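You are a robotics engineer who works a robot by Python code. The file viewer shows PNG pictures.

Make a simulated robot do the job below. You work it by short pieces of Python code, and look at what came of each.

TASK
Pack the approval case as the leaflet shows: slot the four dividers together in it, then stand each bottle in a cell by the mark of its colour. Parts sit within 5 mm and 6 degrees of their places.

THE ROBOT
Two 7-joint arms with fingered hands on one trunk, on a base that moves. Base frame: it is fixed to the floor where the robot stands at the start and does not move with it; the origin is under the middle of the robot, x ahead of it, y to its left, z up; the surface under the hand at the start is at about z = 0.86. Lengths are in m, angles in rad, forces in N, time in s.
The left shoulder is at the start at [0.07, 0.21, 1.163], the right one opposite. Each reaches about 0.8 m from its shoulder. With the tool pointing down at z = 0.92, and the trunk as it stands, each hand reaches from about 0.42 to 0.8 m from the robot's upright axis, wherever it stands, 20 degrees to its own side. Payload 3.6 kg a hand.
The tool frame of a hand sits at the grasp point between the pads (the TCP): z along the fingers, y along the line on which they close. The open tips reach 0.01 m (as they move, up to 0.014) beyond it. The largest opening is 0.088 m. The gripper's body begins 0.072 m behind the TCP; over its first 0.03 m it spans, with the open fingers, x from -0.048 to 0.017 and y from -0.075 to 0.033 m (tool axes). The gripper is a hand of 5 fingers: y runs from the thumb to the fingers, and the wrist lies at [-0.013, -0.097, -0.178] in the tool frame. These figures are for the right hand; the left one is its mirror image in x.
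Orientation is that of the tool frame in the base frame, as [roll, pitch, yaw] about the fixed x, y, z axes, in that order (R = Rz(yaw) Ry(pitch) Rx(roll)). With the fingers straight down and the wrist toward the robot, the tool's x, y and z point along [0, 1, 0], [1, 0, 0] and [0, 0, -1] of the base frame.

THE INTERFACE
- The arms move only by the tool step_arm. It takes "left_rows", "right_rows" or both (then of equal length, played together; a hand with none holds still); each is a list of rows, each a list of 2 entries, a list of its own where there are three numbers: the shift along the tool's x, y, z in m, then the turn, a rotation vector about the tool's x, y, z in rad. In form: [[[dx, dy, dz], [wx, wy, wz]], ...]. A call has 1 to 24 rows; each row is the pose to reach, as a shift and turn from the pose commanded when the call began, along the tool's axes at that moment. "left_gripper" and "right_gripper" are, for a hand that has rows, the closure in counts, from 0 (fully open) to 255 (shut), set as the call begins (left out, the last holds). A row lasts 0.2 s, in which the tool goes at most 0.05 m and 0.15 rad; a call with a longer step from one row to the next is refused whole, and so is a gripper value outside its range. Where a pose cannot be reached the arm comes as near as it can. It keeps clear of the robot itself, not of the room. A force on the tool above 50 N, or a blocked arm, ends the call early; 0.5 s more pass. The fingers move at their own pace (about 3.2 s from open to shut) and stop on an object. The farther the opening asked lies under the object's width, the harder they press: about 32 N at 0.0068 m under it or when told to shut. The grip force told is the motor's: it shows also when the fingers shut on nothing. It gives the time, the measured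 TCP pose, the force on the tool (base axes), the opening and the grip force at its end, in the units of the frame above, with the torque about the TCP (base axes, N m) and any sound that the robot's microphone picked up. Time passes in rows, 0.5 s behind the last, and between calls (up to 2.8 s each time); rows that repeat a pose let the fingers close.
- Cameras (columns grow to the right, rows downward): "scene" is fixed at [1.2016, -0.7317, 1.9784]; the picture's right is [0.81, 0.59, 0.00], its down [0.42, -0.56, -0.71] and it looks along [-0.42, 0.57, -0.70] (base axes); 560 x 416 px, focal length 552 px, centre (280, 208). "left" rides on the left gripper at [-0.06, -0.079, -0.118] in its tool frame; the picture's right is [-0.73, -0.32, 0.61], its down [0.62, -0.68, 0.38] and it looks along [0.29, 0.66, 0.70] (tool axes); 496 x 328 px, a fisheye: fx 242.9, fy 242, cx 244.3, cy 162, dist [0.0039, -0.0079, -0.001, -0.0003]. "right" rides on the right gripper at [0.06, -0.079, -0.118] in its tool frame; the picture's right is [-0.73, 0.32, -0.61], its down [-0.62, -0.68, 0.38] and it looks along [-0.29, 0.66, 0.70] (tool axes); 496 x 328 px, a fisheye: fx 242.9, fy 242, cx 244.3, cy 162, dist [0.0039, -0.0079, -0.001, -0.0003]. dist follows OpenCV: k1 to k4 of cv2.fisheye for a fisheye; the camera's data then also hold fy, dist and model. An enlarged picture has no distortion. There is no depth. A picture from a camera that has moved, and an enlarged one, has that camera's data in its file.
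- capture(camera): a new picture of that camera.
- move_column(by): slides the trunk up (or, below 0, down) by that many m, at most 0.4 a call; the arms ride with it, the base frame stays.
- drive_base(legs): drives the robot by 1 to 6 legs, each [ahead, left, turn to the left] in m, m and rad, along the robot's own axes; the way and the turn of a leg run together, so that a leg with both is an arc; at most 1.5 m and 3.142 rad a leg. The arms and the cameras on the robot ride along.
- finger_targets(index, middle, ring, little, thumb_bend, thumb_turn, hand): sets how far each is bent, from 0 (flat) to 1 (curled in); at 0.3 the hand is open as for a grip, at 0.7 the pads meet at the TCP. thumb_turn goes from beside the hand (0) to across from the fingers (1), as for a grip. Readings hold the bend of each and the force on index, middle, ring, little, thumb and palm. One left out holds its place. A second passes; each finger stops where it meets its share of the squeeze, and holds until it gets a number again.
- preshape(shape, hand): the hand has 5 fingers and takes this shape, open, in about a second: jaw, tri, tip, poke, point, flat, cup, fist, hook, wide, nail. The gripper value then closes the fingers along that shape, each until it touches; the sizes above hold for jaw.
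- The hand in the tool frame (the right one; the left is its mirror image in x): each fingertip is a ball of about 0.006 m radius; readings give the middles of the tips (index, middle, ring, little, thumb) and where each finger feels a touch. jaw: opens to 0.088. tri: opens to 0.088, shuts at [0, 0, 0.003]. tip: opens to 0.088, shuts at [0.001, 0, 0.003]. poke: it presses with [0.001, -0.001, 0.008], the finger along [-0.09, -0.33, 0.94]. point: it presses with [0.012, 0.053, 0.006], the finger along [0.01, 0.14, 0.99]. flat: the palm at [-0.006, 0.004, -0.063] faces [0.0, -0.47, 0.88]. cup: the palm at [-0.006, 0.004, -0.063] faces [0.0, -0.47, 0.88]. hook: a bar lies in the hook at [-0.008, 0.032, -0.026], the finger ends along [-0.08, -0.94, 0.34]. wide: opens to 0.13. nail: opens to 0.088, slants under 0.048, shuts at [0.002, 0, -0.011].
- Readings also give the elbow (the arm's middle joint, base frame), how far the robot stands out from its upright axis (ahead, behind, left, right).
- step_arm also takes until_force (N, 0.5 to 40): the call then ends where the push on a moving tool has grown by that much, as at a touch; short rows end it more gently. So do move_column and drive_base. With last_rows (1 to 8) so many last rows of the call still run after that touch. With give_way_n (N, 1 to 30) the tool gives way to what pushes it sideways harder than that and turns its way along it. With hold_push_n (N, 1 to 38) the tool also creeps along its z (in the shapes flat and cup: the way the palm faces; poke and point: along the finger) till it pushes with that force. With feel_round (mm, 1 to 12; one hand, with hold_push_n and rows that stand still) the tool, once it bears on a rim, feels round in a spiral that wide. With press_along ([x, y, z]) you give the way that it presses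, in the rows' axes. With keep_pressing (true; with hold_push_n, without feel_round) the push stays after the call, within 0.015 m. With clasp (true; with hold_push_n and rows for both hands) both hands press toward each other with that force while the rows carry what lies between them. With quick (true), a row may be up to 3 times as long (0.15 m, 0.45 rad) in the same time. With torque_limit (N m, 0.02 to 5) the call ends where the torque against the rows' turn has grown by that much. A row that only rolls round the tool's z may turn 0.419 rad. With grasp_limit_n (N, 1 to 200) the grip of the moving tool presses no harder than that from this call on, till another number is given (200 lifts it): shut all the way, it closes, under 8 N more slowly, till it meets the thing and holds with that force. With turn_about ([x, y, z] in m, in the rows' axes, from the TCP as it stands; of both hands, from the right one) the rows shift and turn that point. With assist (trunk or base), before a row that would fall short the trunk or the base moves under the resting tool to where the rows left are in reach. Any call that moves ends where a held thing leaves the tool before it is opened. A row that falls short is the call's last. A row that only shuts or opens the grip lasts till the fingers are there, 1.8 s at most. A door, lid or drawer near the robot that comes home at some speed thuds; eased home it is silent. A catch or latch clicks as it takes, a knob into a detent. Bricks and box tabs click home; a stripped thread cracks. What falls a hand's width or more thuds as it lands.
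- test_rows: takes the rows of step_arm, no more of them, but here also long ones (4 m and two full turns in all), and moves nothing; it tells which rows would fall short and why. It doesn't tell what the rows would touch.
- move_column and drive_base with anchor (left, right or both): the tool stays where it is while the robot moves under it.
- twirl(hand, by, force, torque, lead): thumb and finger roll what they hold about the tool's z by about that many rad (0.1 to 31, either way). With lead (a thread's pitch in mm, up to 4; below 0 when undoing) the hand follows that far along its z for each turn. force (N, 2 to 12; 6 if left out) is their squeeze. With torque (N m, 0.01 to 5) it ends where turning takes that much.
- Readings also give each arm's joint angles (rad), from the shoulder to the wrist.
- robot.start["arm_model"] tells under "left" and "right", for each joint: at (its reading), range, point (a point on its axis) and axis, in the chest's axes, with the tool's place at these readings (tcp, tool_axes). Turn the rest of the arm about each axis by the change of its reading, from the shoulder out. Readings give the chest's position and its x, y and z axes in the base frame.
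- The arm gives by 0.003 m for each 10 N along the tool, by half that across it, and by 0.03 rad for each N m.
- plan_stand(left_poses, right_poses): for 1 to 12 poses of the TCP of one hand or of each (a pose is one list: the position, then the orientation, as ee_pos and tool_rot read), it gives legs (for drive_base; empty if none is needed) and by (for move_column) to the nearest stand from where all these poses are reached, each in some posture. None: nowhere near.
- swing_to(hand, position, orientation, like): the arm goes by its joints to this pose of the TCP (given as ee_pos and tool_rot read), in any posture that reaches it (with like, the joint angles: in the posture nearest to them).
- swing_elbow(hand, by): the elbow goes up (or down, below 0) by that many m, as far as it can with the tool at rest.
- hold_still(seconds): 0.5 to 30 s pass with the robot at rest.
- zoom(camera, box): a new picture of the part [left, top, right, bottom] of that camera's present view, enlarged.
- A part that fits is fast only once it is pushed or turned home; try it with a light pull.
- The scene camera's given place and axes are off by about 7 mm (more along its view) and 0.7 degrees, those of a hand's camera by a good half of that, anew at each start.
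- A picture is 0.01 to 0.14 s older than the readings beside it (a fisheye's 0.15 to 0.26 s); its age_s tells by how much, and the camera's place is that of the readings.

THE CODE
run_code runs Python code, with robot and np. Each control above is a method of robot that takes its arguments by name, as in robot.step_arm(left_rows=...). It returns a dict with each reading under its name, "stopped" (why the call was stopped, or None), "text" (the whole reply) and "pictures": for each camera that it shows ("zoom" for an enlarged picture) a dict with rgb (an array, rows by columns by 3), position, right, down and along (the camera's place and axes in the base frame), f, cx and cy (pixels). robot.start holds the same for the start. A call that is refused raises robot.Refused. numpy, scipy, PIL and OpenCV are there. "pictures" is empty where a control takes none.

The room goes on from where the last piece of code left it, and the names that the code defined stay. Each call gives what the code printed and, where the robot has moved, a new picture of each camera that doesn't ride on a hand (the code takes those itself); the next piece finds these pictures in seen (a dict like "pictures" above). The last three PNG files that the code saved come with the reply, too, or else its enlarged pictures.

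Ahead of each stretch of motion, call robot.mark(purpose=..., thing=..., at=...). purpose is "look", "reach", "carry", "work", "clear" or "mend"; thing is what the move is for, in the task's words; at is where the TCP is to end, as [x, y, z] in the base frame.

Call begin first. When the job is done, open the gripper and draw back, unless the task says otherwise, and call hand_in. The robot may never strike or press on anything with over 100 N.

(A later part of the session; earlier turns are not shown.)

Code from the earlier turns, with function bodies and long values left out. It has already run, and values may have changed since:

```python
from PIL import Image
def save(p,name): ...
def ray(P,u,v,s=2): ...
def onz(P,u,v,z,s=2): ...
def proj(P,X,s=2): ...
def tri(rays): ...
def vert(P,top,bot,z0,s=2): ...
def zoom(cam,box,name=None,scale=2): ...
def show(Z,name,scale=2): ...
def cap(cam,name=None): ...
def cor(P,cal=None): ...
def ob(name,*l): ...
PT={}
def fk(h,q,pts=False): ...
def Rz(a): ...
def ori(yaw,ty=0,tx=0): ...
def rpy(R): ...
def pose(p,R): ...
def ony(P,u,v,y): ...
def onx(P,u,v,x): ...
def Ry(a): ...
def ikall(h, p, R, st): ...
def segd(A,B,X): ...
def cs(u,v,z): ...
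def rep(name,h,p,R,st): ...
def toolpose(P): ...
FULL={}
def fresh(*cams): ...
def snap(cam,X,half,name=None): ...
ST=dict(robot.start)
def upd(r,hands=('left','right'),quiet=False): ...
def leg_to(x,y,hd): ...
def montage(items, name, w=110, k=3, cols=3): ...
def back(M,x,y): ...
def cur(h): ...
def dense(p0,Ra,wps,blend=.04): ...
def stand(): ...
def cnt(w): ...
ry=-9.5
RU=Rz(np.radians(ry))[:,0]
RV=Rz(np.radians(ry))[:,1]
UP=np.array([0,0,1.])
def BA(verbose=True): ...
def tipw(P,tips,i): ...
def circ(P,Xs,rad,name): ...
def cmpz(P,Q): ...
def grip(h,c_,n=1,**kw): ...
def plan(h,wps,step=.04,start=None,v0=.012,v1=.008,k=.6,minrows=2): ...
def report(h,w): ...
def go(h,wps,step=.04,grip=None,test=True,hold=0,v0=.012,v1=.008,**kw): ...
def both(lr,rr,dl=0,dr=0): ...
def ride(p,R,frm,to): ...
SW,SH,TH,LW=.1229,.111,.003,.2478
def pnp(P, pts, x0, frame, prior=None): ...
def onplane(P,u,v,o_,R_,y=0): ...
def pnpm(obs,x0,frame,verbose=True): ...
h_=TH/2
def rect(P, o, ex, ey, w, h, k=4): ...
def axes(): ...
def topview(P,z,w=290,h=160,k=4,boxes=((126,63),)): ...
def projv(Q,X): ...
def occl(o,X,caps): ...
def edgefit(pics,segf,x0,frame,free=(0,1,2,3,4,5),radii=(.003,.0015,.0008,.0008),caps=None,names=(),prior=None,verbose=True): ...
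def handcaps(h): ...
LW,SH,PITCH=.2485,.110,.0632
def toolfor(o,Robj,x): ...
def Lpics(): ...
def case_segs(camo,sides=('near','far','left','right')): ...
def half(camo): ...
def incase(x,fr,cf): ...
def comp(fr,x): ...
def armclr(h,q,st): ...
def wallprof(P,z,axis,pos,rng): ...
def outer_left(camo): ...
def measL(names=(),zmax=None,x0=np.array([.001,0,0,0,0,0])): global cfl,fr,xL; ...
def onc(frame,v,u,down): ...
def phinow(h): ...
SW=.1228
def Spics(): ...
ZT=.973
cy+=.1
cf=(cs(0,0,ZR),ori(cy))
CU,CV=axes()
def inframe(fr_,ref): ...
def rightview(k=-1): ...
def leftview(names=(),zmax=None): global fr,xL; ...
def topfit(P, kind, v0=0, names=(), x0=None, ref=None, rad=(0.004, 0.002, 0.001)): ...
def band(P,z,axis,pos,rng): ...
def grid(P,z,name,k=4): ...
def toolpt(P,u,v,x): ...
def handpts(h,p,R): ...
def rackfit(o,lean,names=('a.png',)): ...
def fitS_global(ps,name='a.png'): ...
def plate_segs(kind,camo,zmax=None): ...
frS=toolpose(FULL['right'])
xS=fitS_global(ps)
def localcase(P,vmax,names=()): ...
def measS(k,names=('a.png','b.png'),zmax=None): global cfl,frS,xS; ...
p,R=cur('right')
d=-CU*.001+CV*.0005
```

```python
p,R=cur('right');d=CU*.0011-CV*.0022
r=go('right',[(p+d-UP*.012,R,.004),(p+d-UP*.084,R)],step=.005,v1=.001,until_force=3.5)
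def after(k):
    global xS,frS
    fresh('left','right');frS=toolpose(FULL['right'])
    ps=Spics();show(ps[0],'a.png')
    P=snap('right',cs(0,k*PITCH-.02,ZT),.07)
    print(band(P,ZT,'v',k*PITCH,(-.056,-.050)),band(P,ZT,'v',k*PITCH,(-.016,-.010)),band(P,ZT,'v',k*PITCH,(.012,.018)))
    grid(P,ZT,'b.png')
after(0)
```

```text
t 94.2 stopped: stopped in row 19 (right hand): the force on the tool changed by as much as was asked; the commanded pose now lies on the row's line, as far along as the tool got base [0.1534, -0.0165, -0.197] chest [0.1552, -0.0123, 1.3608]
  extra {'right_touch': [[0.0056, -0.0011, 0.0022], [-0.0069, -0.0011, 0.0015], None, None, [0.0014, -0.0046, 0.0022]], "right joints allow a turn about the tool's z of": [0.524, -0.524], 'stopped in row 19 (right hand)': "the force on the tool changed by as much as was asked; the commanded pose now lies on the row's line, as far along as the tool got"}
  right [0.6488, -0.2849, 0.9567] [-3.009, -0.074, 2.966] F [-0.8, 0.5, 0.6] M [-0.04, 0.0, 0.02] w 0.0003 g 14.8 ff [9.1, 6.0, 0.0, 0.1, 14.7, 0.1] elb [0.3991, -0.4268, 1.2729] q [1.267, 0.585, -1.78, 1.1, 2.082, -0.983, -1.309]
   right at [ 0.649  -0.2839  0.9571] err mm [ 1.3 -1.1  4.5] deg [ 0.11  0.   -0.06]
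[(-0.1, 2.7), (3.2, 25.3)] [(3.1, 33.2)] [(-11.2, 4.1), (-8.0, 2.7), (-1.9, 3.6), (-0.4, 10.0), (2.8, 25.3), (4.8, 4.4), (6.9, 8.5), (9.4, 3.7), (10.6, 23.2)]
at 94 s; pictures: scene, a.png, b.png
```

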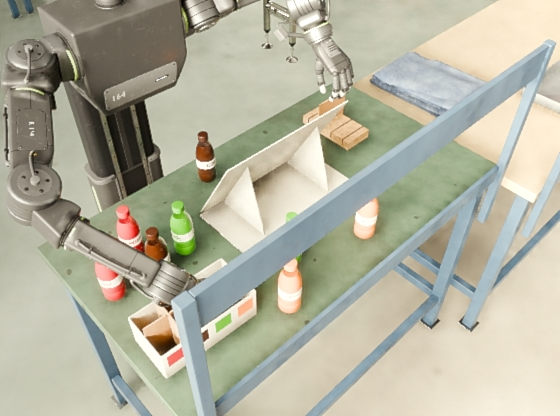

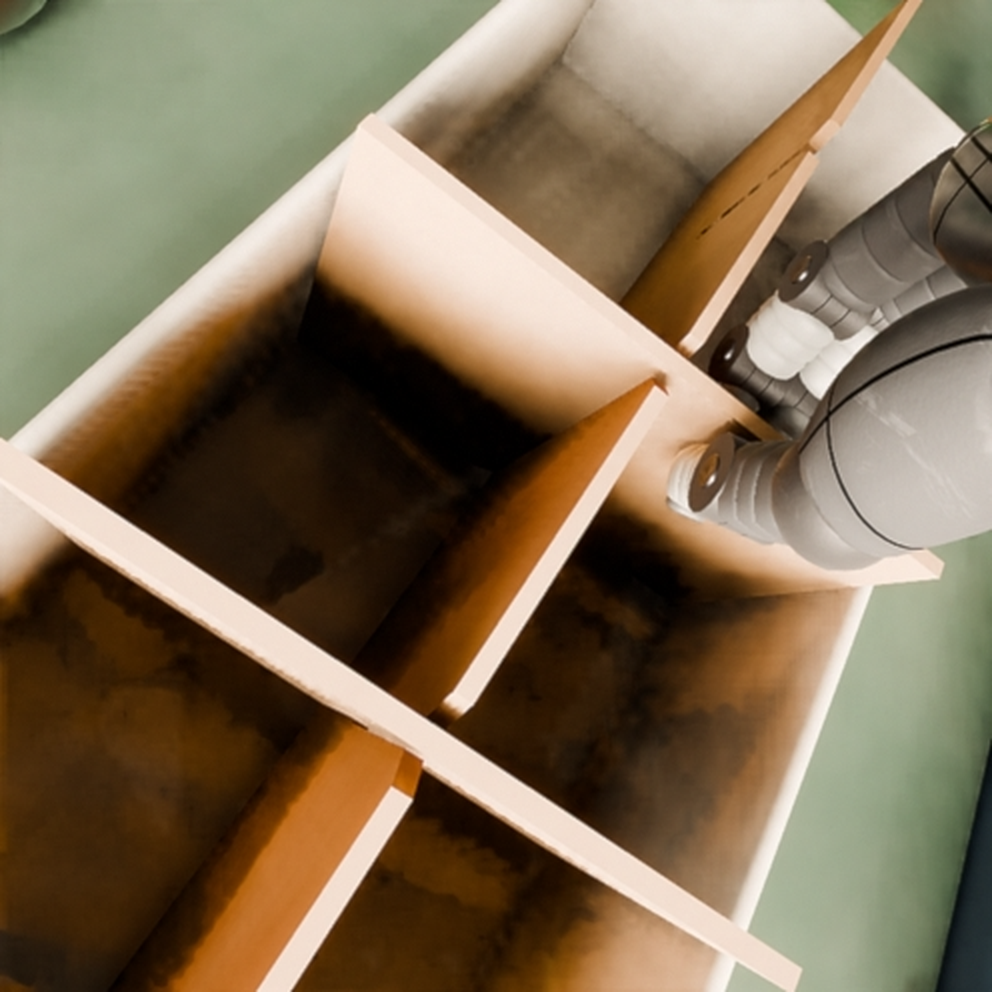

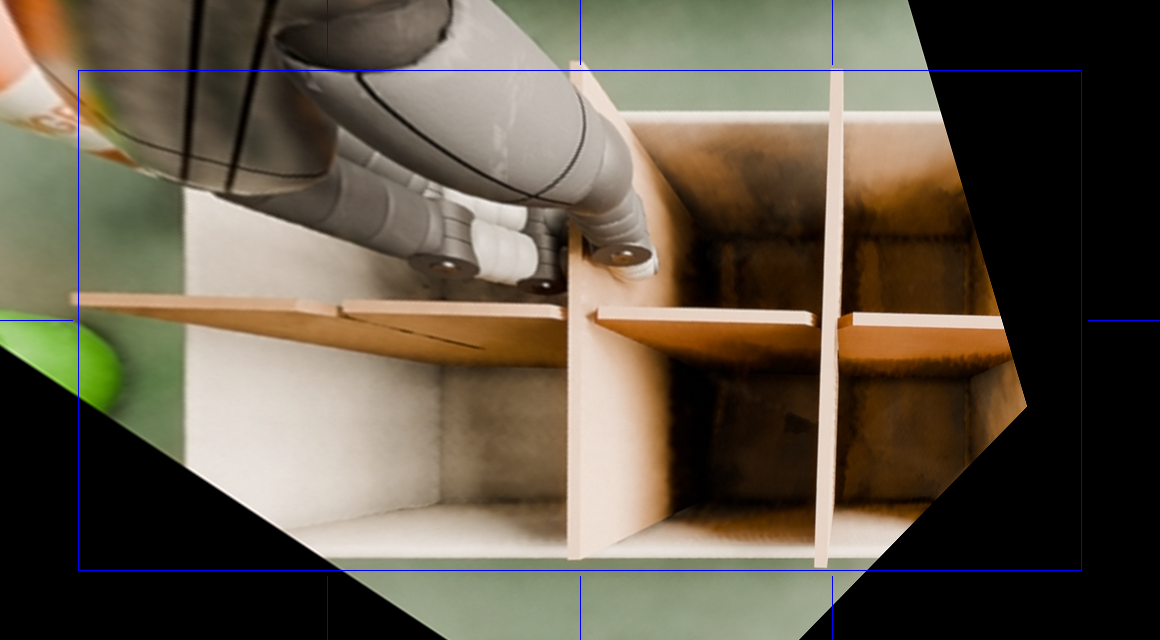

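```python
p,R=cur('right')
r=go('right',[(p-CU*.0019,R)],step=.002)
robot.mark(purpose='clear',thing='short divider',at=[float(x) for x in p+UP*.2])
r=upd(robot.finger_targets(index=.700,middle=.703,thumb_bend=.690,hand='right'),hands=('right',));print(r['right_fingertips'],r['right_bend'])
after(0)
```

```text
t 94.9 stopped: None base [0.1534, -0.0166, -0.197] chest [0.1551, -0.0123, 1.3609]
  extra {'right_touch': [[0.005, -0.0014, 0.0024], [-0.0068, -0.0005, 0.0016], None, None, [0.0007, -0.0039, 0.0012]], "right joints allow a turn about the tool's z of": [0.524, -0.524]}
  right [0.6479, -0.284, 0.957] [-3.009, -0.072, 2.966] F [0.7, 0.0, 2.2] M [-0.01, 0.0, -0.01] w 0.0003 g 15.0 ff [9.0, 5.9, 0.0, 0.0, 14.8, 0.0] elb [0.4034, -0.4242, 1.2741] q [1.267, 0.59, -1.78, 1.11, 2.079, -0.979, -1.304]
   right at [ 0.646  -0.2838  0.9565] err mm [-1.1 -0.3 -0.6] deg [-0.09 -0.04  0.04]
t 96.3 stopped: None base [0.1534, -0.0166, -0.197] chest [0.1552, -0.0124, 1.3609]
  extra {'left_mean force': [-0.12, -0.09, -0.06], 'right_mean force': [0.32, 0.02, 0.32], 'right_touch': [[0.0044, 0.0007, 0.004], [-0.009, 0.0011, 0.0038], None, None, [-0.0017, -0.0015, 0.0019]]}
  right [0.6463, -0.2834, 0.9563] [-3.009, -0.072, 2.966] F [0.4, -0.2, 0.7] M [0.01, 0.0, -0.03] w 0.001 g 1.1 ff [0.4, 0.4, 0.0, 0.0, 0.9, 0.0] elb [0.4034, -0.4242, 1.2741] q [1.265, 0.59, -1.78, 1.11, 2.079, -0.977, -1.306]
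[[0.0051, 0.0059, 0.0041], [-0.0093, 0.0062, 0.0035], [-0.0226, 0.0181, 0.0016], [-0.0357, 0.0194, -0.011], [-0.0017, -0.0079, 0.003]] [0.69, 0.7, 0.59, 0.6, 0.69, 1.0]
[(-0.4, 2.9), (2.7, 30.7)] [(3.9, 35.5)] [(-7.5, 2.9), (-4.0, 4.2), (-0.2, 5.2), (1.6, 6.0), (4.8, 25.9), (6.1, 5.4), (8.8, 9.7), (10.6, 3.9), (11.6, 14.0)]
at 96 s; pictures: scene, a.png, b.png
```

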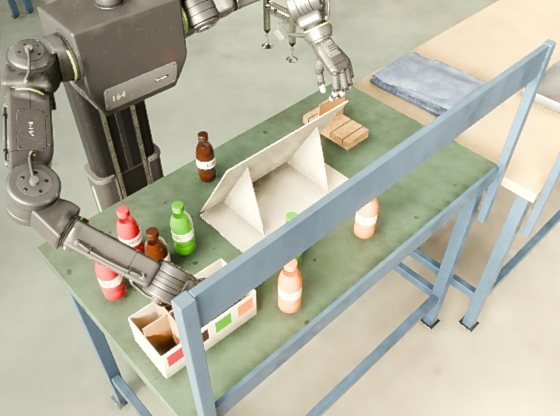

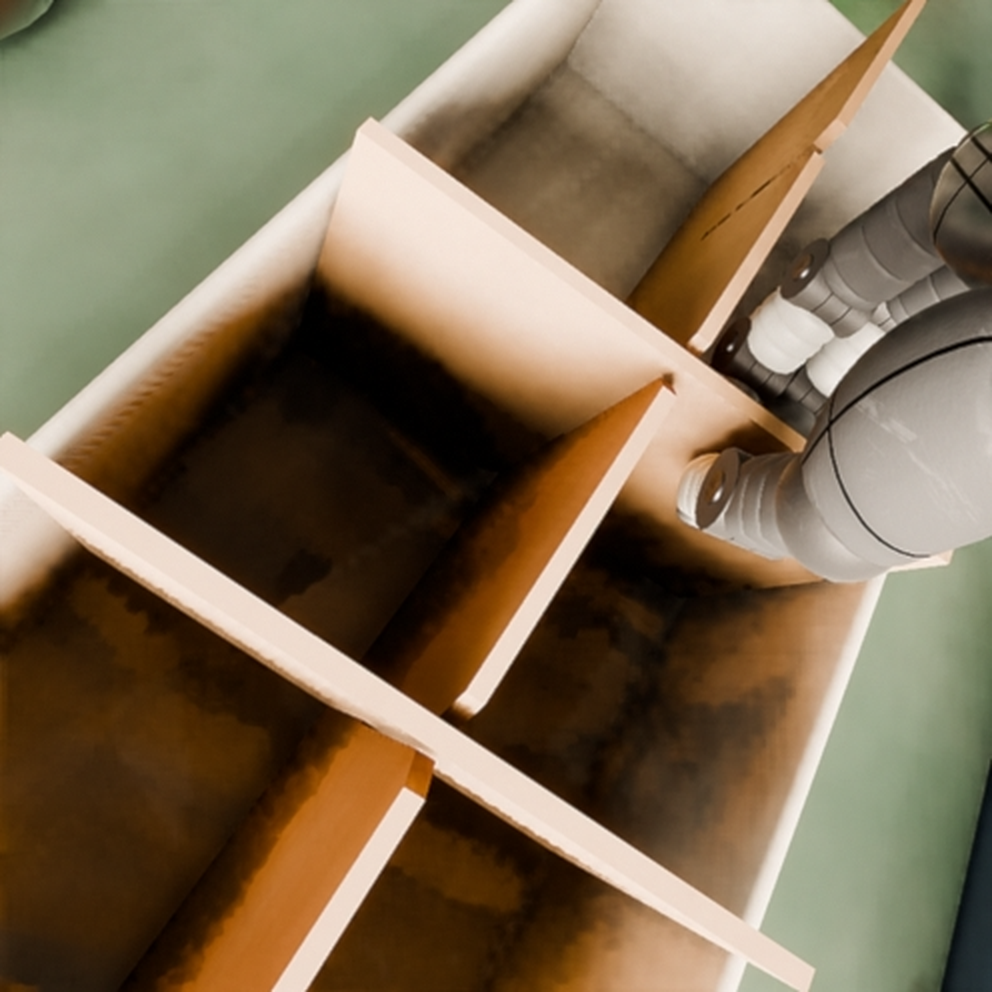

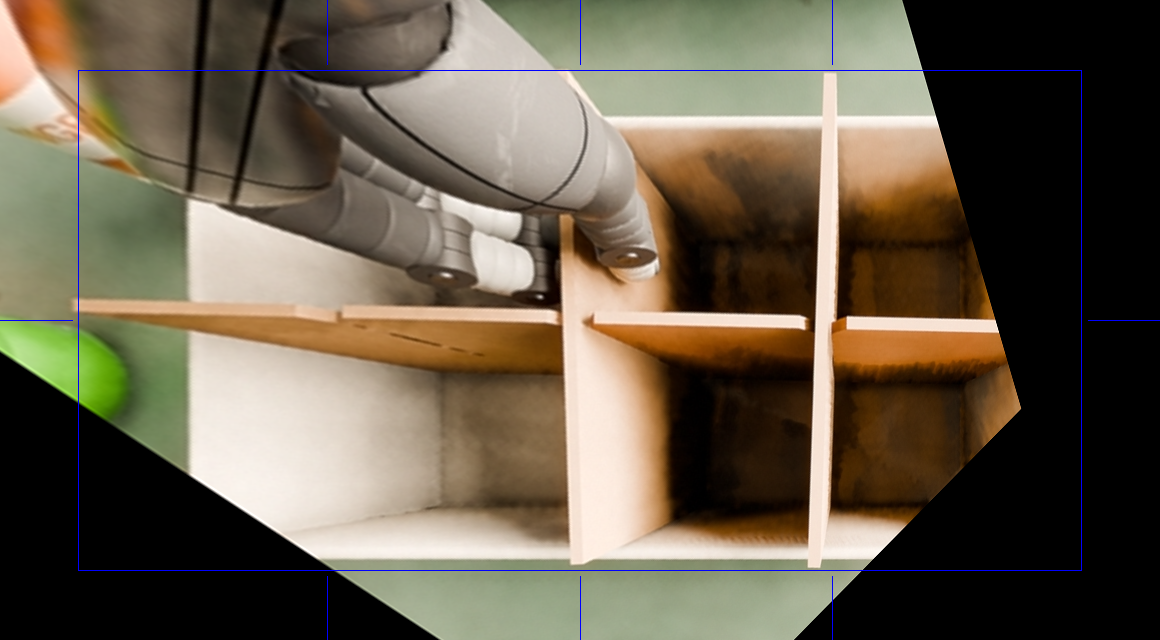

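```python
p,R=cur('right');piv=cs(0,0,p[2]);Q=Rz(np.radians(-1.2))
robot.mark(purpose='work',thing='short divider',at=[float(x) for x in p])
r=go('right',[(piv+Q@(p-piv),Q@R)],step=.006)
g2=PT['S2nearB']+RV*(.0614-.0215);g2[2]=.9782-.016
RST=(-.025,.66,-15,1.36)
wpark=ride([g2[0],g2[1]-.02,1.18],ori(ry),RST,stand())
robot.mark(purpose='clear',thing='short divider',at=[float(x) for x in wpark[0]])
r=upd(robot.finger_targets(index=.60,middle=.60,thumb_bend=.59,hand='right'),hands=('right',));print(r['right_fingertips'])
q,Q=cur('right')
r=go('right',[(q+UP*.15,Q,.12),wpark],step=.045)
P=snap('right',cs(0,0,.96),.15,'a.png');grid(P,ZT,'b.png')
```

```text
t 97.4 stopped: None base [0.1534, -0.0166, -0.197] chest [0.1553, -0.0123, 1.3609]
  extra {'right_touch': [[0.0059, -0.0001, 0.0035], [-0.0102, -0.0006, 0.0049], None, None, [0.0002, -0.0036, 0.0022]], "right joints allow a turn about the tool's z of": [0.524, -0.524]}
  right [0.6461, -0.2841, 0.9568] [-3.009, -0.074, 2.945] F [0.0, 0.3, 0.4] M [0.02, 0.01, 0.0] w 0.0 g 3.4 ff [2.5, 0.8, 0.0, 0.1, 3.3, 0.0] elb [0.4019, -0.4271, 1.2737] q [1.267, 0.597, -1.782, 1.119, 2.075, -0.967, -1.285]
   right at [ 0.6466 -0.2844  0.9569] err mm [-0.6 -1.3  1.4] deg [0.04 0.14 0.01]
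t 98.4 stopped: None base [0.1534, -0.0166, -0.197] chest [0.1552, -0.0124, 1.3609]
  extra {'left_mean force': [-0.11, 0.08, 0.12], 'right_mean force': [0.33, 0.11, 0.1]}
  right [0.6458, -0.2842, 0.9567] [-3.01, -0.076, 2.946] F [-0.3, -0.2, 0.0] M [0.01, 0.0, 0.03] w 0.0216 g 0.1 ff [0.1, 0.0, 0.0, 0.1, 0.0, 0.1] elb [0.4019, -0.4271, 1.2737] q [1.267, 0.597, -1.782, 1.119, 2.075, -0.967, -1.285]
[[0.0049, 0.0173, 0.0031], [-0.0093, 0.016, 0.0027], [-0.0226, 0.0181, 0.0016], [-0.0357, 0.0194, -0.011], [-0.0012, -0.0188, 0.0027]]
t 102.3 stopped: None base [0.1534, -0.0166, -0.197] chest [0.155, -0.0119, 1.361]
  extra {"right joints allow a turn about the tool's z of": [1.571, -2.443]}
  right [0.631, -0.1261, 1.1797] [3.136, 0.004, 1.468] F [1.0, -0.7, -0.3] M [0.0, 0.0, 0.02] w 0.0212 g 0.1 ff [0.0, 0.1, 0.0, 0.1, 0.0, 0.0] elb [0.4317, -0.3903, 1.4468] q [1.904, 0.44, -1.939, 2.035, 1.059, -1.222, 1.651]
   right at [ 0.6302 -0.1257  1.1798] err mm [-2.5  2.7 -0.2] deg [-0.22 -0.35 -0.1 ]
at 102 s; pictures: scene, a.png, b.png
```

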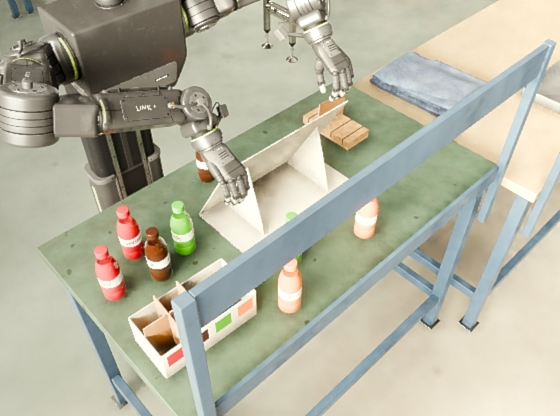

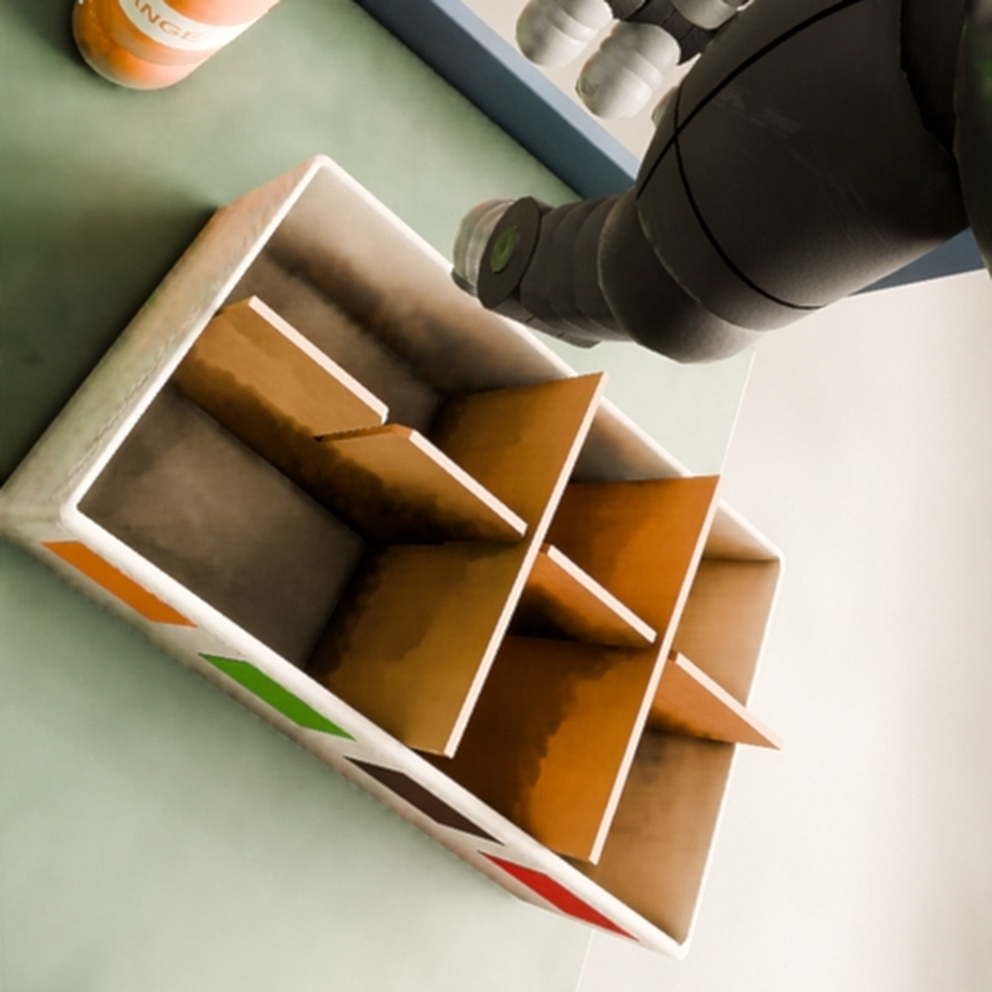

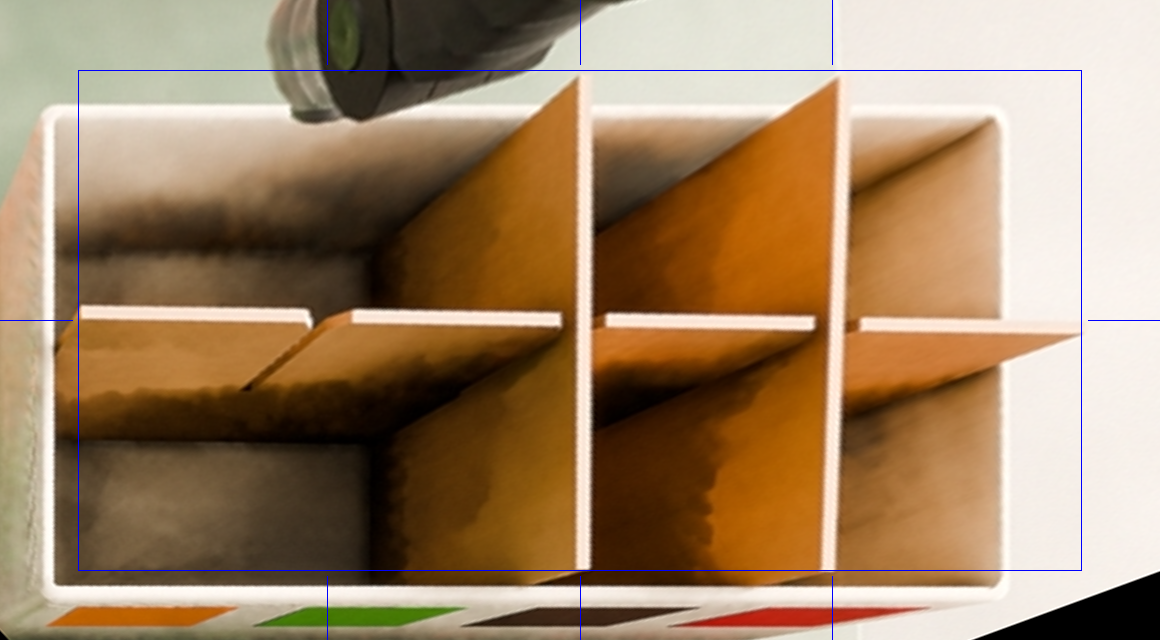

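```python
robot.mark(purpose='reach',thing='short divider',at=[float(x) for x in g2])
r=upd(robot.drive_base(legs=[leg_to(-.03,.662,-15)]),hands=('right',))
assert r['stopped'] is None
r=go('right',[(g2+RU*.002+UP*.1,ori(ry),.05),(g2+RU*.002+UP*.035,ori(ry))],grip=cnt(.024))
o2=rackfit((PT['S2far']+PT['S2near'])/2,2)
print(o2[0],ST['right_shape'],ST['right_fingertips'])
```

```text
t 106.7 stopped: None base [-0.0329, 0.6668, -0.237] chest [-0.0338, 0.6667, 1.3603]
  right [0.4369, 0.5326, 1.1782] [3.136, 0.006, 1.431] F [-0.3, 0.4, 0.1] M [-0.02, -0.02, 0.0] w 0.0212 g 0.0 ff [0.1, 0.1, 0.1, 0.0, 0.1, 0.0] elb [0.2282, 0.2739, 1.444] q [1.904, 0.438, -1.939, 2.033, 1.059, -1.222, 1.649]
t 108.8 stopped: None base [-0.0329, 0.6668, -0.237] chest [-0.0333, 0.6645, 1.3606]
  extra {"right joints allow a turn about the tool's z of": [1.745, -1.047]}
  right [0.4463, 0.5333, 0.999] [-3.14, -0.002, 1.41] F [0.9, -0.1, -0.7] M [0.0, 0.02, 0.02] w 0.0233 g 0.0 ff [0.1, 0.0, 0.1, 0.0, 0.0, 0.1] elb [0.252, 0.305, 1.3277] q [1.52, 0.321, -2.121, 1.799, 0.632, -1.093, 1.847]
   right at [0.4462 0.5324 0.9981] err mm [ 0.4 -0.3  0.9] deg [ 0.2  -0.07  0.22]
fit mm [ 0.5  0.1 -0.2] deg [0. 0. 0.] n [104] med res 0.01
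[0.4514 0.554  0.9783] jaw [[0.0043, 0.0185, 0.0033], [-0.0091, 0.0183, 0.0028], [-0.0226, 0.0181, 0.0016], [-0.0357, 0.0194, -0.011], [0.0, -0.0186, 0.0032]]
at 109 s; pictures: scene, a.png
```

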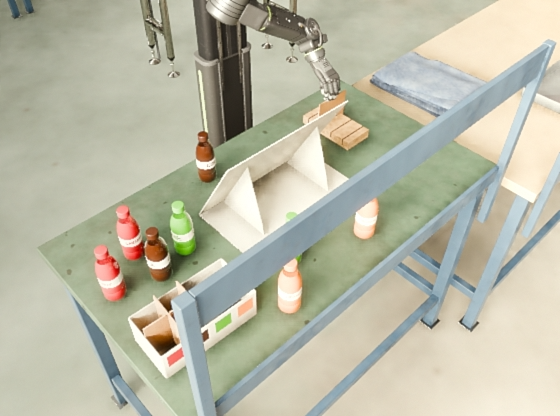

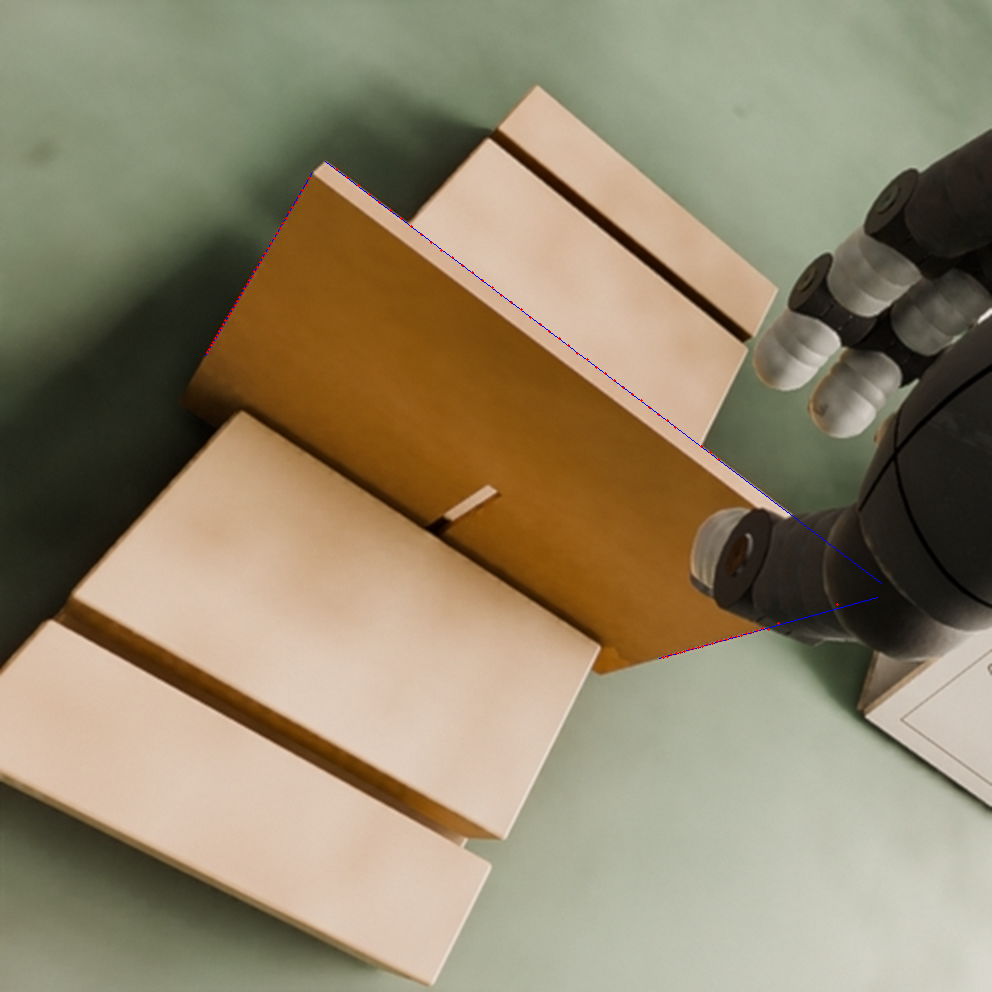

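```python
g2=o2[0]-RU*.0042-RV*.0215-UP*.016
r=go('right',[(g2,ori(ry))],step=.015)
r=upd(robot.finger_targets(index=.725,middle=.713,thumb_bend=.727,hand='right'),hands=('right',));print(r['right_fingertips'],r['right_bend'])
fresh('right');frS=toolpose(FULL['right'])
xS=edgefit(Spics(),lambda c_:plate_segs('S',c_,.08),[.0215,0,-.016,0,0,0],frS,names=('a.png',),radii=(.0018,.0012,.0008))
```

```text
t 110.7 stopped: None base [-0.0329, 0.6668, -0.237] chest [-0.0333, 0.6645, 1.361]
  extra {"right joints allow a turn about the tool's z of": [1.745, -2.618]}
  right [0.4436, 0.5325, 0.9606] [-3.137, -0.002, 1.4] F [-0.5, 0.4, -0.5] M [-0.01, 0.02, 0.02] w 0.0233 g 0.1 ff [0.0, 0.0, 0.1, 0.0, 0.0, 0.2] elb [0.2519, 0.3159, 1.3062] q [1.438, 0.29, -2.15, 1.721, 0.562, -1.065, 1.887]
   right at [0.4442 0.5327 0.9622] err mm [ 0.5 -0.8 -0.1] deg [ 0.18 -0.02 -0.26]
t 112.0 stopped: None base [-0.0329, 0.6668, -0.237] chest [-0.0333, 0.6645, 1.361]
  extra {'left_mean force': [0.23, 0.11, -0.18], 'right_mean force': [0.12, -0.21, 0.04], 'right_touch': [[0.003, -0.0007, 0.001], [-0.0086, 0.0003, 0.0014], None, None, [-0.0003, -0.0045, 0.0023]]}
  right [0.4437, 0.5324, 0.9606] [-3.137, -0.002, 1.4] F [-0.1, 0.1, 0.7] M [-0.01, 0.02, 0.01] w 0.0 g 15.0 ff [10.3, 4.2, 0.1, 0.0, 14.4, 0.1] elb [0.2519, 0.3159, 1.3062] q [1.438, 0.291, -2.15, 1.721, 0.562, -1.063, 1.885]
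[[0.0029, 0.0031, 0.0014], [-0.0078, 0.0036, 0.0009], [-0.0226, 0.0181, 0.0016], [-0.0357, 0.0194, -0.011], [-0.0003, -0.0067, 0.0014]] [0.72, 0.72, 0.59, 0.6, 0.69, 1.0]
fit mm [ 22.5  -3.1 -17.6] deg [-2.05 -0.39 -0.42] n [121] med res 0.04
at 112 s; pictures: scene, a.png
```

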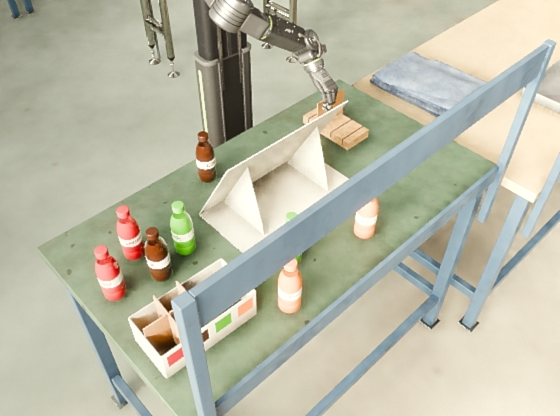

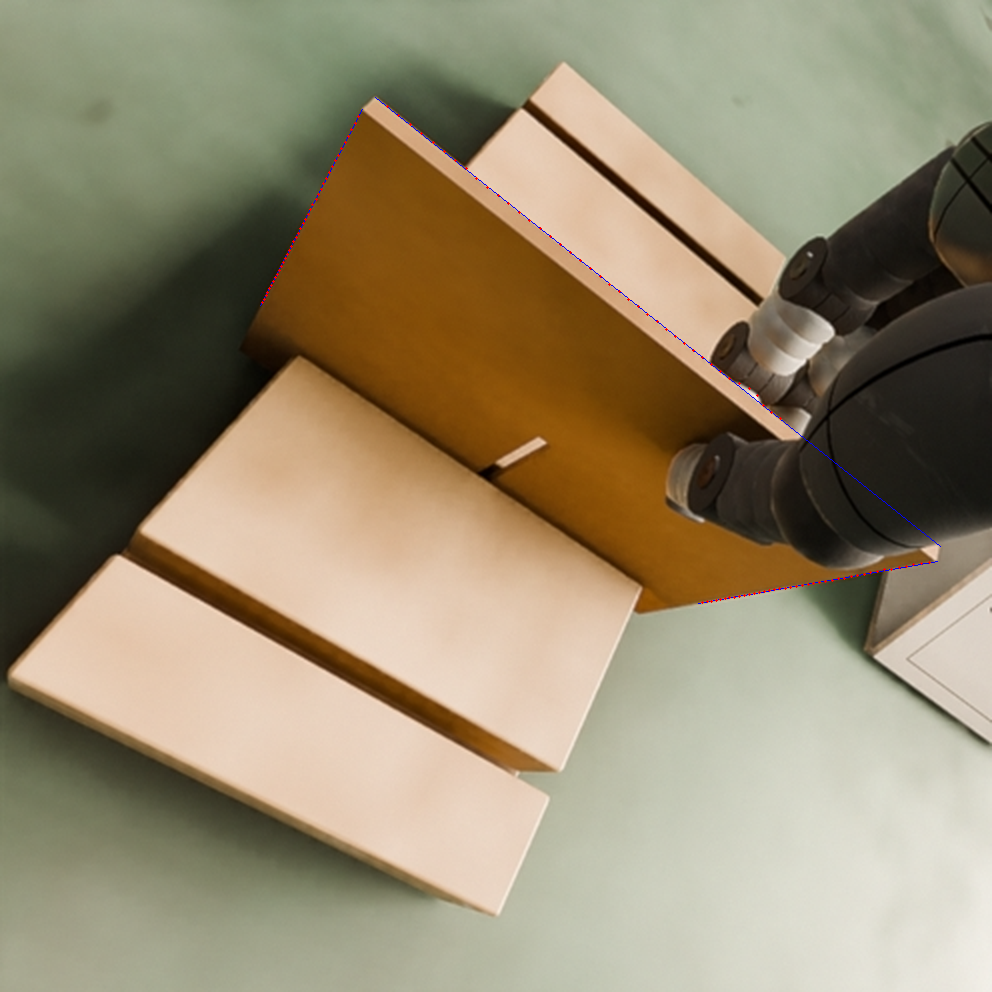

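```python
p,R=cur('right')
CST=(.155,.0,-8,1.36)
pc,Rc=ride(cs(.01,PITCH,1.255),ori(cy+82),CST,stand());print(pc);rep('c','right',pc,Rc,stand())
robot.mark(purpose='carry',thing='short divider',at=[float(x) for x in cs(.02,PITCH,.957)])
r=go('right',[(p+UP*.2,R,.08),(pc,Rc)],step=.045,v0=.005)
assert r['stopped'] is None and r['right_grasp_force']>8
r=upd(robot.drive_base(legs=[leg_to(.15,.0,-8)]),hands=('right',))
fresh('left','right','scene');frS=toolpose(FULL['right']);ps=Spics()
xS=fitS_global(ps)
```

```text
[0.4364 0.3961 1.255 ]
c          d=0.45 mg 0.45 | phi 72..128 Ez 1.34..1.52 clr 0.358
t 115.9 stopped: None base [-0.0329, 0.6668, -0.237] chest [-0.034, 0.6643, 1.3597]
  extra {'right_touch': [[0.0032, 0.0043, 0.0015], [-0.0111, 0.0026, 0.0013], None, None, [-0.0017, 0.0014, 0.0012]], "right joints allow a turn about the tool's z of": [2.793, -0.524]}
  right [0.437, 0.3962, 1.2552] [-3.139, -0.003, 2.703] F [0.7, 0.0, -0.7] M [-0.02, 0.0, 0.0] w 0.0 g 9.6 ff [6.5, 3.0, 0.0, 0.0, 9.7, 0.1] elb [0.138, 0.1846, 1.4161] q [1.854, 0.871, -1.735, 1.637, 2.154, -1.094, -0.702]
   right at [0.4357 0.3967 1.2554] err mm [-0.7  0.7  0.4] deg [ 0.07  0.12 -0.03]
t 120.2 stopped: None base [0.1509, -0.0038, -0.161] chest [0.1522, -0.0034, 1.3616]
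  extra {'right_touch': [[0.0029, 0.0037, 0.0022], [-0.0111, 0.0024, 0.0021], None, None, [-0.0021, 0.0011, 0.0011]]}
  right [0.6431, -0.2372, 1.2536] [-3.14, -0.004, 2.774] F [0.7, -0.8, 0.2] M [-0.01, 0.03, 0.0] w 0.0 g 9.3 ff [6.6, 3.0, 0.1, 0.0, 9.6, 0.0] elb [0.361, -0.4696, 1.4176] q [1.854, 0.869, -1.735, 1.637, 2.154, -1.094, -0.702]
fit mm [ 16.6   4.3 -17.7] deg [22.85  2.78 -4.55] n [117] med res 0.13
at 120 s; pictures: scene, a.png
```

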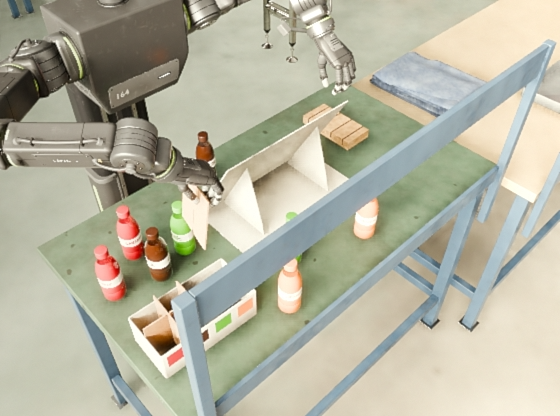

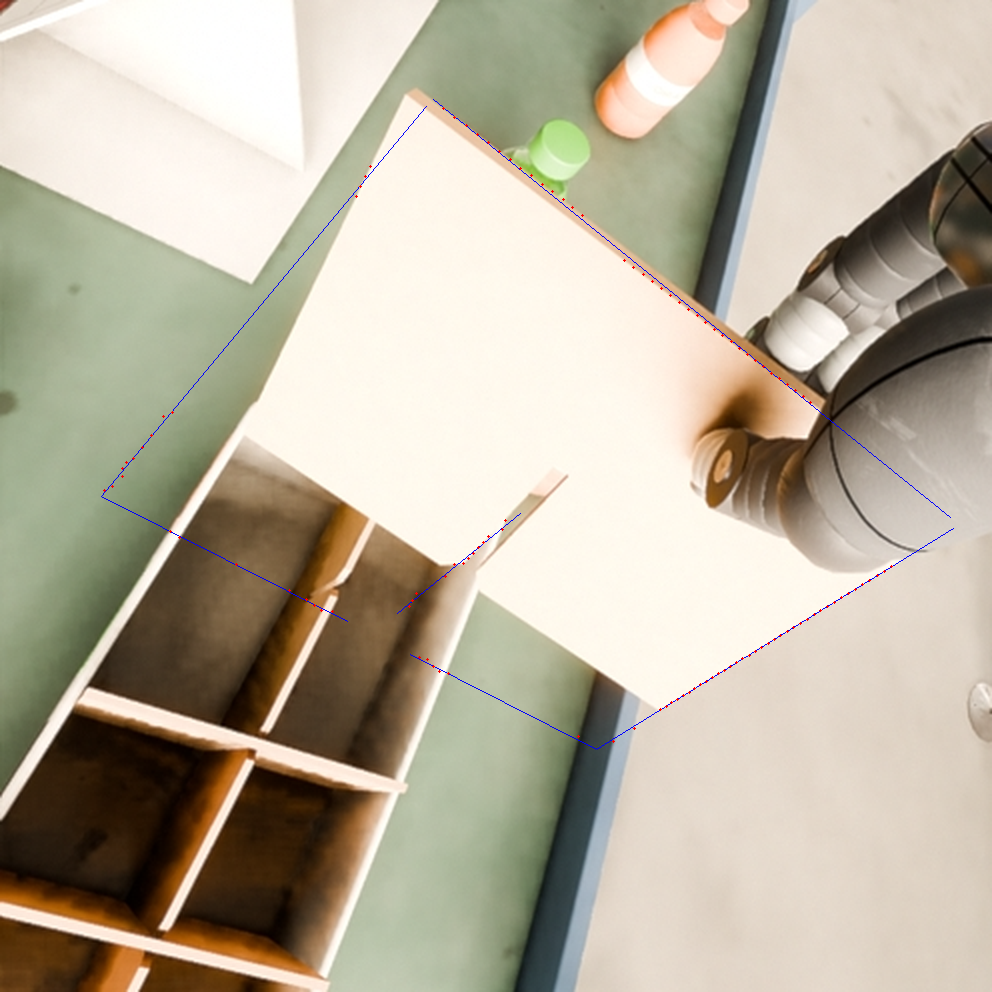

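```python
P=ps[0]
xS=pnpm([(P,(SW/2,-h_,0),(405,95)),(P,(SW/2,h_,0),(415,88)),(P,(SW/2,-h_,SH),(243,434)),(P,(-SW/2,-h_,SH),(658,711)),(P,(.00185,-h_,.055),(556,467)),(P,(-.00185,-h_,.055),(568,476)),(P,(.0058,-h_,SH),(441,565))],[.02,0,-.016,0.1,0,0],frS)
xS=edgefit(ps,lambda c_:plate_segs('S',c_),xS,frS,names=('a.png',),radii=(.002,.001,.0008))
print(ST['right_fingertips'],ST['right_bend'])
x=snap('scene',frS[0]-UP*.03,.09,'b.png')
```

```text
pose mm [ 22.4   8.  -15. ] deg [12.57 -7.43  4.31] res mm [0.1 0.2 0.  0.3 0.5 0.2 0.1]
fit mm [ 22.3   7.8 -15.4] deg [12.58 -7.35  4.26] n [207] med res 0.0
[[0.0018, 0.0073, 0.0016], [-0.0115, 0.0069, 0.0029], [-0.0226, 0.0181, 0.0016], [-0.0357, 0.0194, -0.011], [-0.0011, -0.0029, 0.0007]] [0.7, 0.69, 0.59, 0.6, 0.74, 1.0]
at 120 s; pictures: a.png, b.png
```

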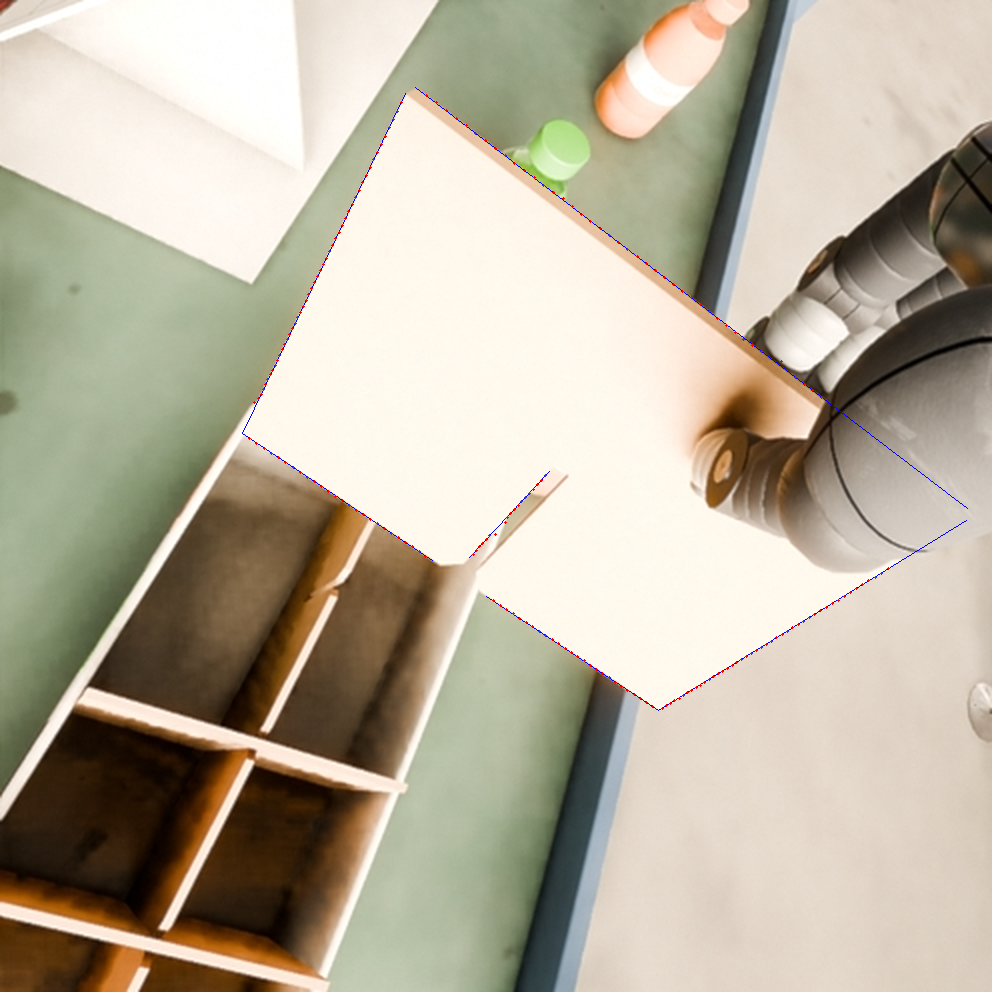

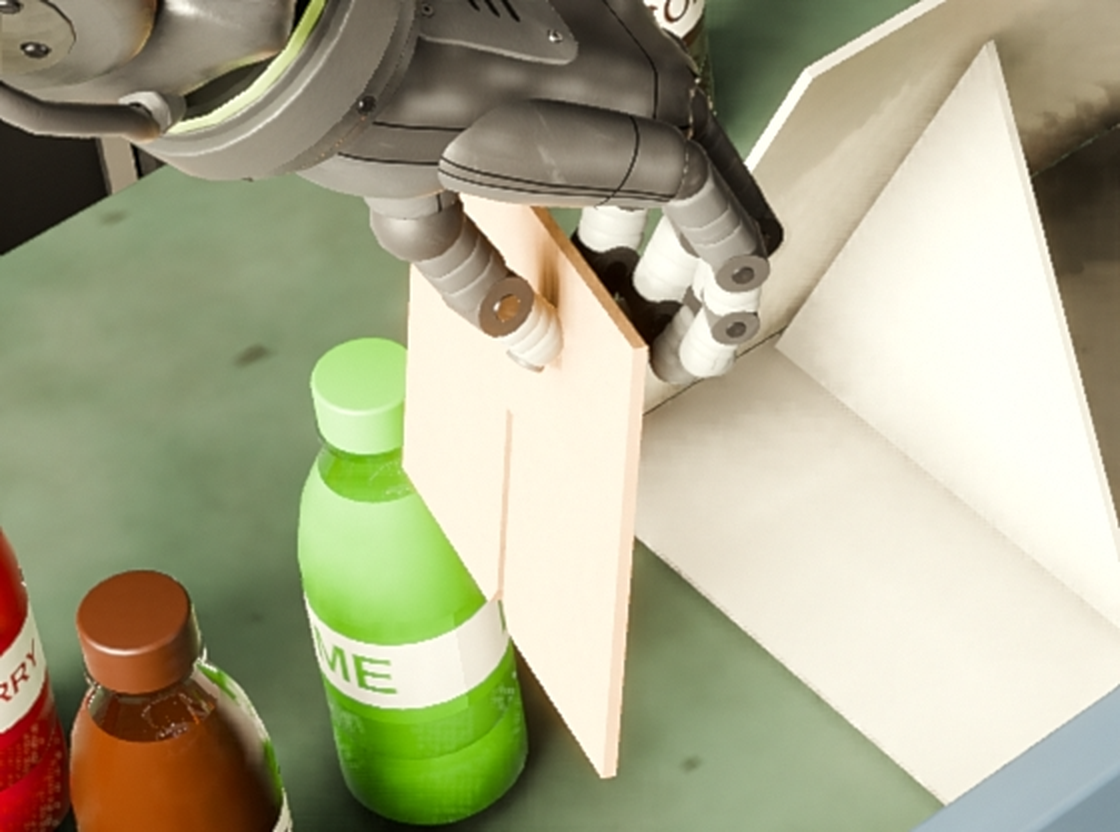

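```python
xt=xS.copy();xt[3]+=np.radians(.8)
w=toolfor(cs(0,PITCH,ZT+SH+.012),ori(cy+90),xt);wd=toolfor(cs(0,PITCH,ZT),ori(cy+90),xt)
rep('hover','right',*w,stand());rep('down','right',*wd,stand())
for dz in (0,-.03,-.06):
    s_=stand();s_=(*s_[:3],s_[3]+dz);print(dz);rep('hover','right',*w,s_);rep('down','right',*wd,s_)
rows,_=plan('right',[(w[0]+UP*.06,w[1],.05),w,wd]);print(robot.test_rows(right_rows=rows)['text'])
```

```text
hover      d=0.53 mg 0.32 | phi 64..116 Ez 1.23..1.35 clr 0.359
down       d=0.57 mg 0.30 | phi 56..116 Ez 1.18..1.26 clr 0.324
0
hover      d=0.53 mg 0.32 | phi 64..116 Ez 1.23..1.35 clr 0.359
down       d=0.57 mg 0.30 | phi 56..116 Ez 1.18..1.26 clr 0.324
-0.03
hover      d=0.52 mg 0.31 | phi 68..116 Ez 1.22..1.34 clr 0.361
down       d=0.56 mg 0.32 | phi 56..116 Ez 1.16..1.26 clr 0.330
-0.06
hover      d=0.52 mg 0.29 | phi 68..116 Ez 1.20..1.33 clr 0.361
down       d=0.55 mg 0.33 | phi 60..116 Ez 1.14..1.25 clr 0.337
every row is in reach
right fingertips at the last pose, as now bent (base frame): [[0.657, -0.217, 0.952], [0.67, -0.219, 0.95], [0.683, -0.211, 0.953], [0.696, -0.213, 0.963], [0.659, -0.228, 0.95]]
at 120 s; pictures: scene
```

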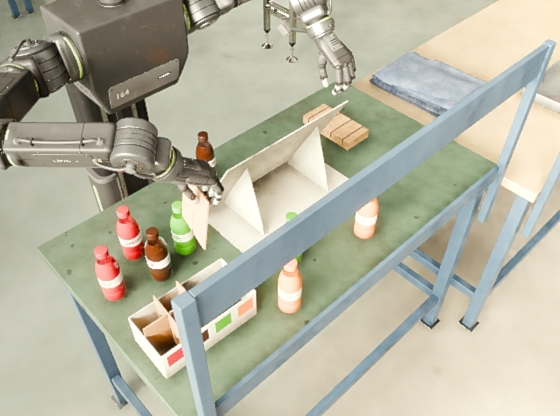

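```python
r=go('right',[(w[0]+UP*.06,w[1],.05),w],hold=1)
xS=xt.copy()
def measS(k,names=('a.png','b.png'),zmax=None):
    global xS,frS,cfl
    fresh('left','right');frS=toolpose(FULL['right'])
    xS=edgefit(Spics(),lambda c_:plate_segs('S',c_,zmax),xS,frS,names=names[:1],radii=(.003,.002,.0012,.0008))
    P=snap('right',cs(0,(k*PITCH-.128)/2,.96),.1)
    cfl=localcase(P,k*PITCH-.005,names[1:]);inframe(comp(frS,xS),cfl)
    Q=dict(P);Q['position']=P['position']+(cf[0]-cfl[0])
    print(' L top',band(Q,ZT,'u',0,(k*PITCH-.02,k*PITCH-.01)),' at slot 3',band(Q,ZT,'u',0,(-PITCH+.01,-PITCH+.02)),' S3',band(Q,ZT,'v',-PITCH,(-.016,-.010)),' S2',band(Q,ZT,'v',0,(-.016,-.010)))
    o_,Ro=comp(frS,xS);Pz=snap('right',o_+Ro@[0,0,.1],.03)
    Image.fromarray(rect(Pz,o_+Ro@[0,-TH/2,.10],-Ro[:,0],Ro[:,2],60,100,8)).save('c.png')
    return Q
Q=measS(1)
```

```text
t 122.1 stopped: None base [0.1509, -0.0038, -0.161] chest [0.1518, -0.0037, 1.3594]
  extra {'right_touch': [[0.0029, 0.0045, 0.0016], [-0.0106, 0.0019, 0.0018], None, None, [-0.0017, 0.0008, 0.0023]], "right joints allow a turn about the tool's z of": [0.873, -0.349]}
  right [0.6582, -0.2273, 1.0755] [2.909, -0.117, 3.028] F [0.1, 0.2, 0.2] M [-0.02, -0.04, 0.01] w 0.0 g 9.9 ff [6.5, 2.9, 0.1, 0.0, 9.6, 0.0] elb [0.3942, -0.4343, 1.2993] q [1.335, 0.705, -1.618, 1.211, 2.395, -1.122, -1.384]
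   right at [ 0.6581 -0.2255  1.0768] err mm [0.  1.  1.1] deg [-0.12  0.04  0.02]
fit mm [ 22.3   7.6 -15.3] deg [12.13 -7.44  4.26] n [200] med res 0.04
fit mm [-0.  -0.3  0.1] deg [ 0.    0.   -0.02] n [155] med res 0.04
   top (v,u,down) [  64.     0.1 -147.1] bottom [ 66.2   0.2 -37.1] x [ 0.0016 -1.      0.0004] z [0.0196 0.0005 0.9998]
 L top [(-6.8, 3.1), (-4.2, 5.8), (-1.4, 15.4), (2.1, 22.4)]  at slot 3 [(-4.8, 4.8), (-2.8, 34.6), (0.7, 41.6)]  S3 [(-67.6, 2.6), (-62.4, 62.0), (-59.2, 46.6), (-57.2, 7.2)]  S2 [(-11.6, 7.2), (-8.6, 5.7), (3.2, 34.1)]
at 122 s; pictures: scene, a.png, b.png, c.png
```

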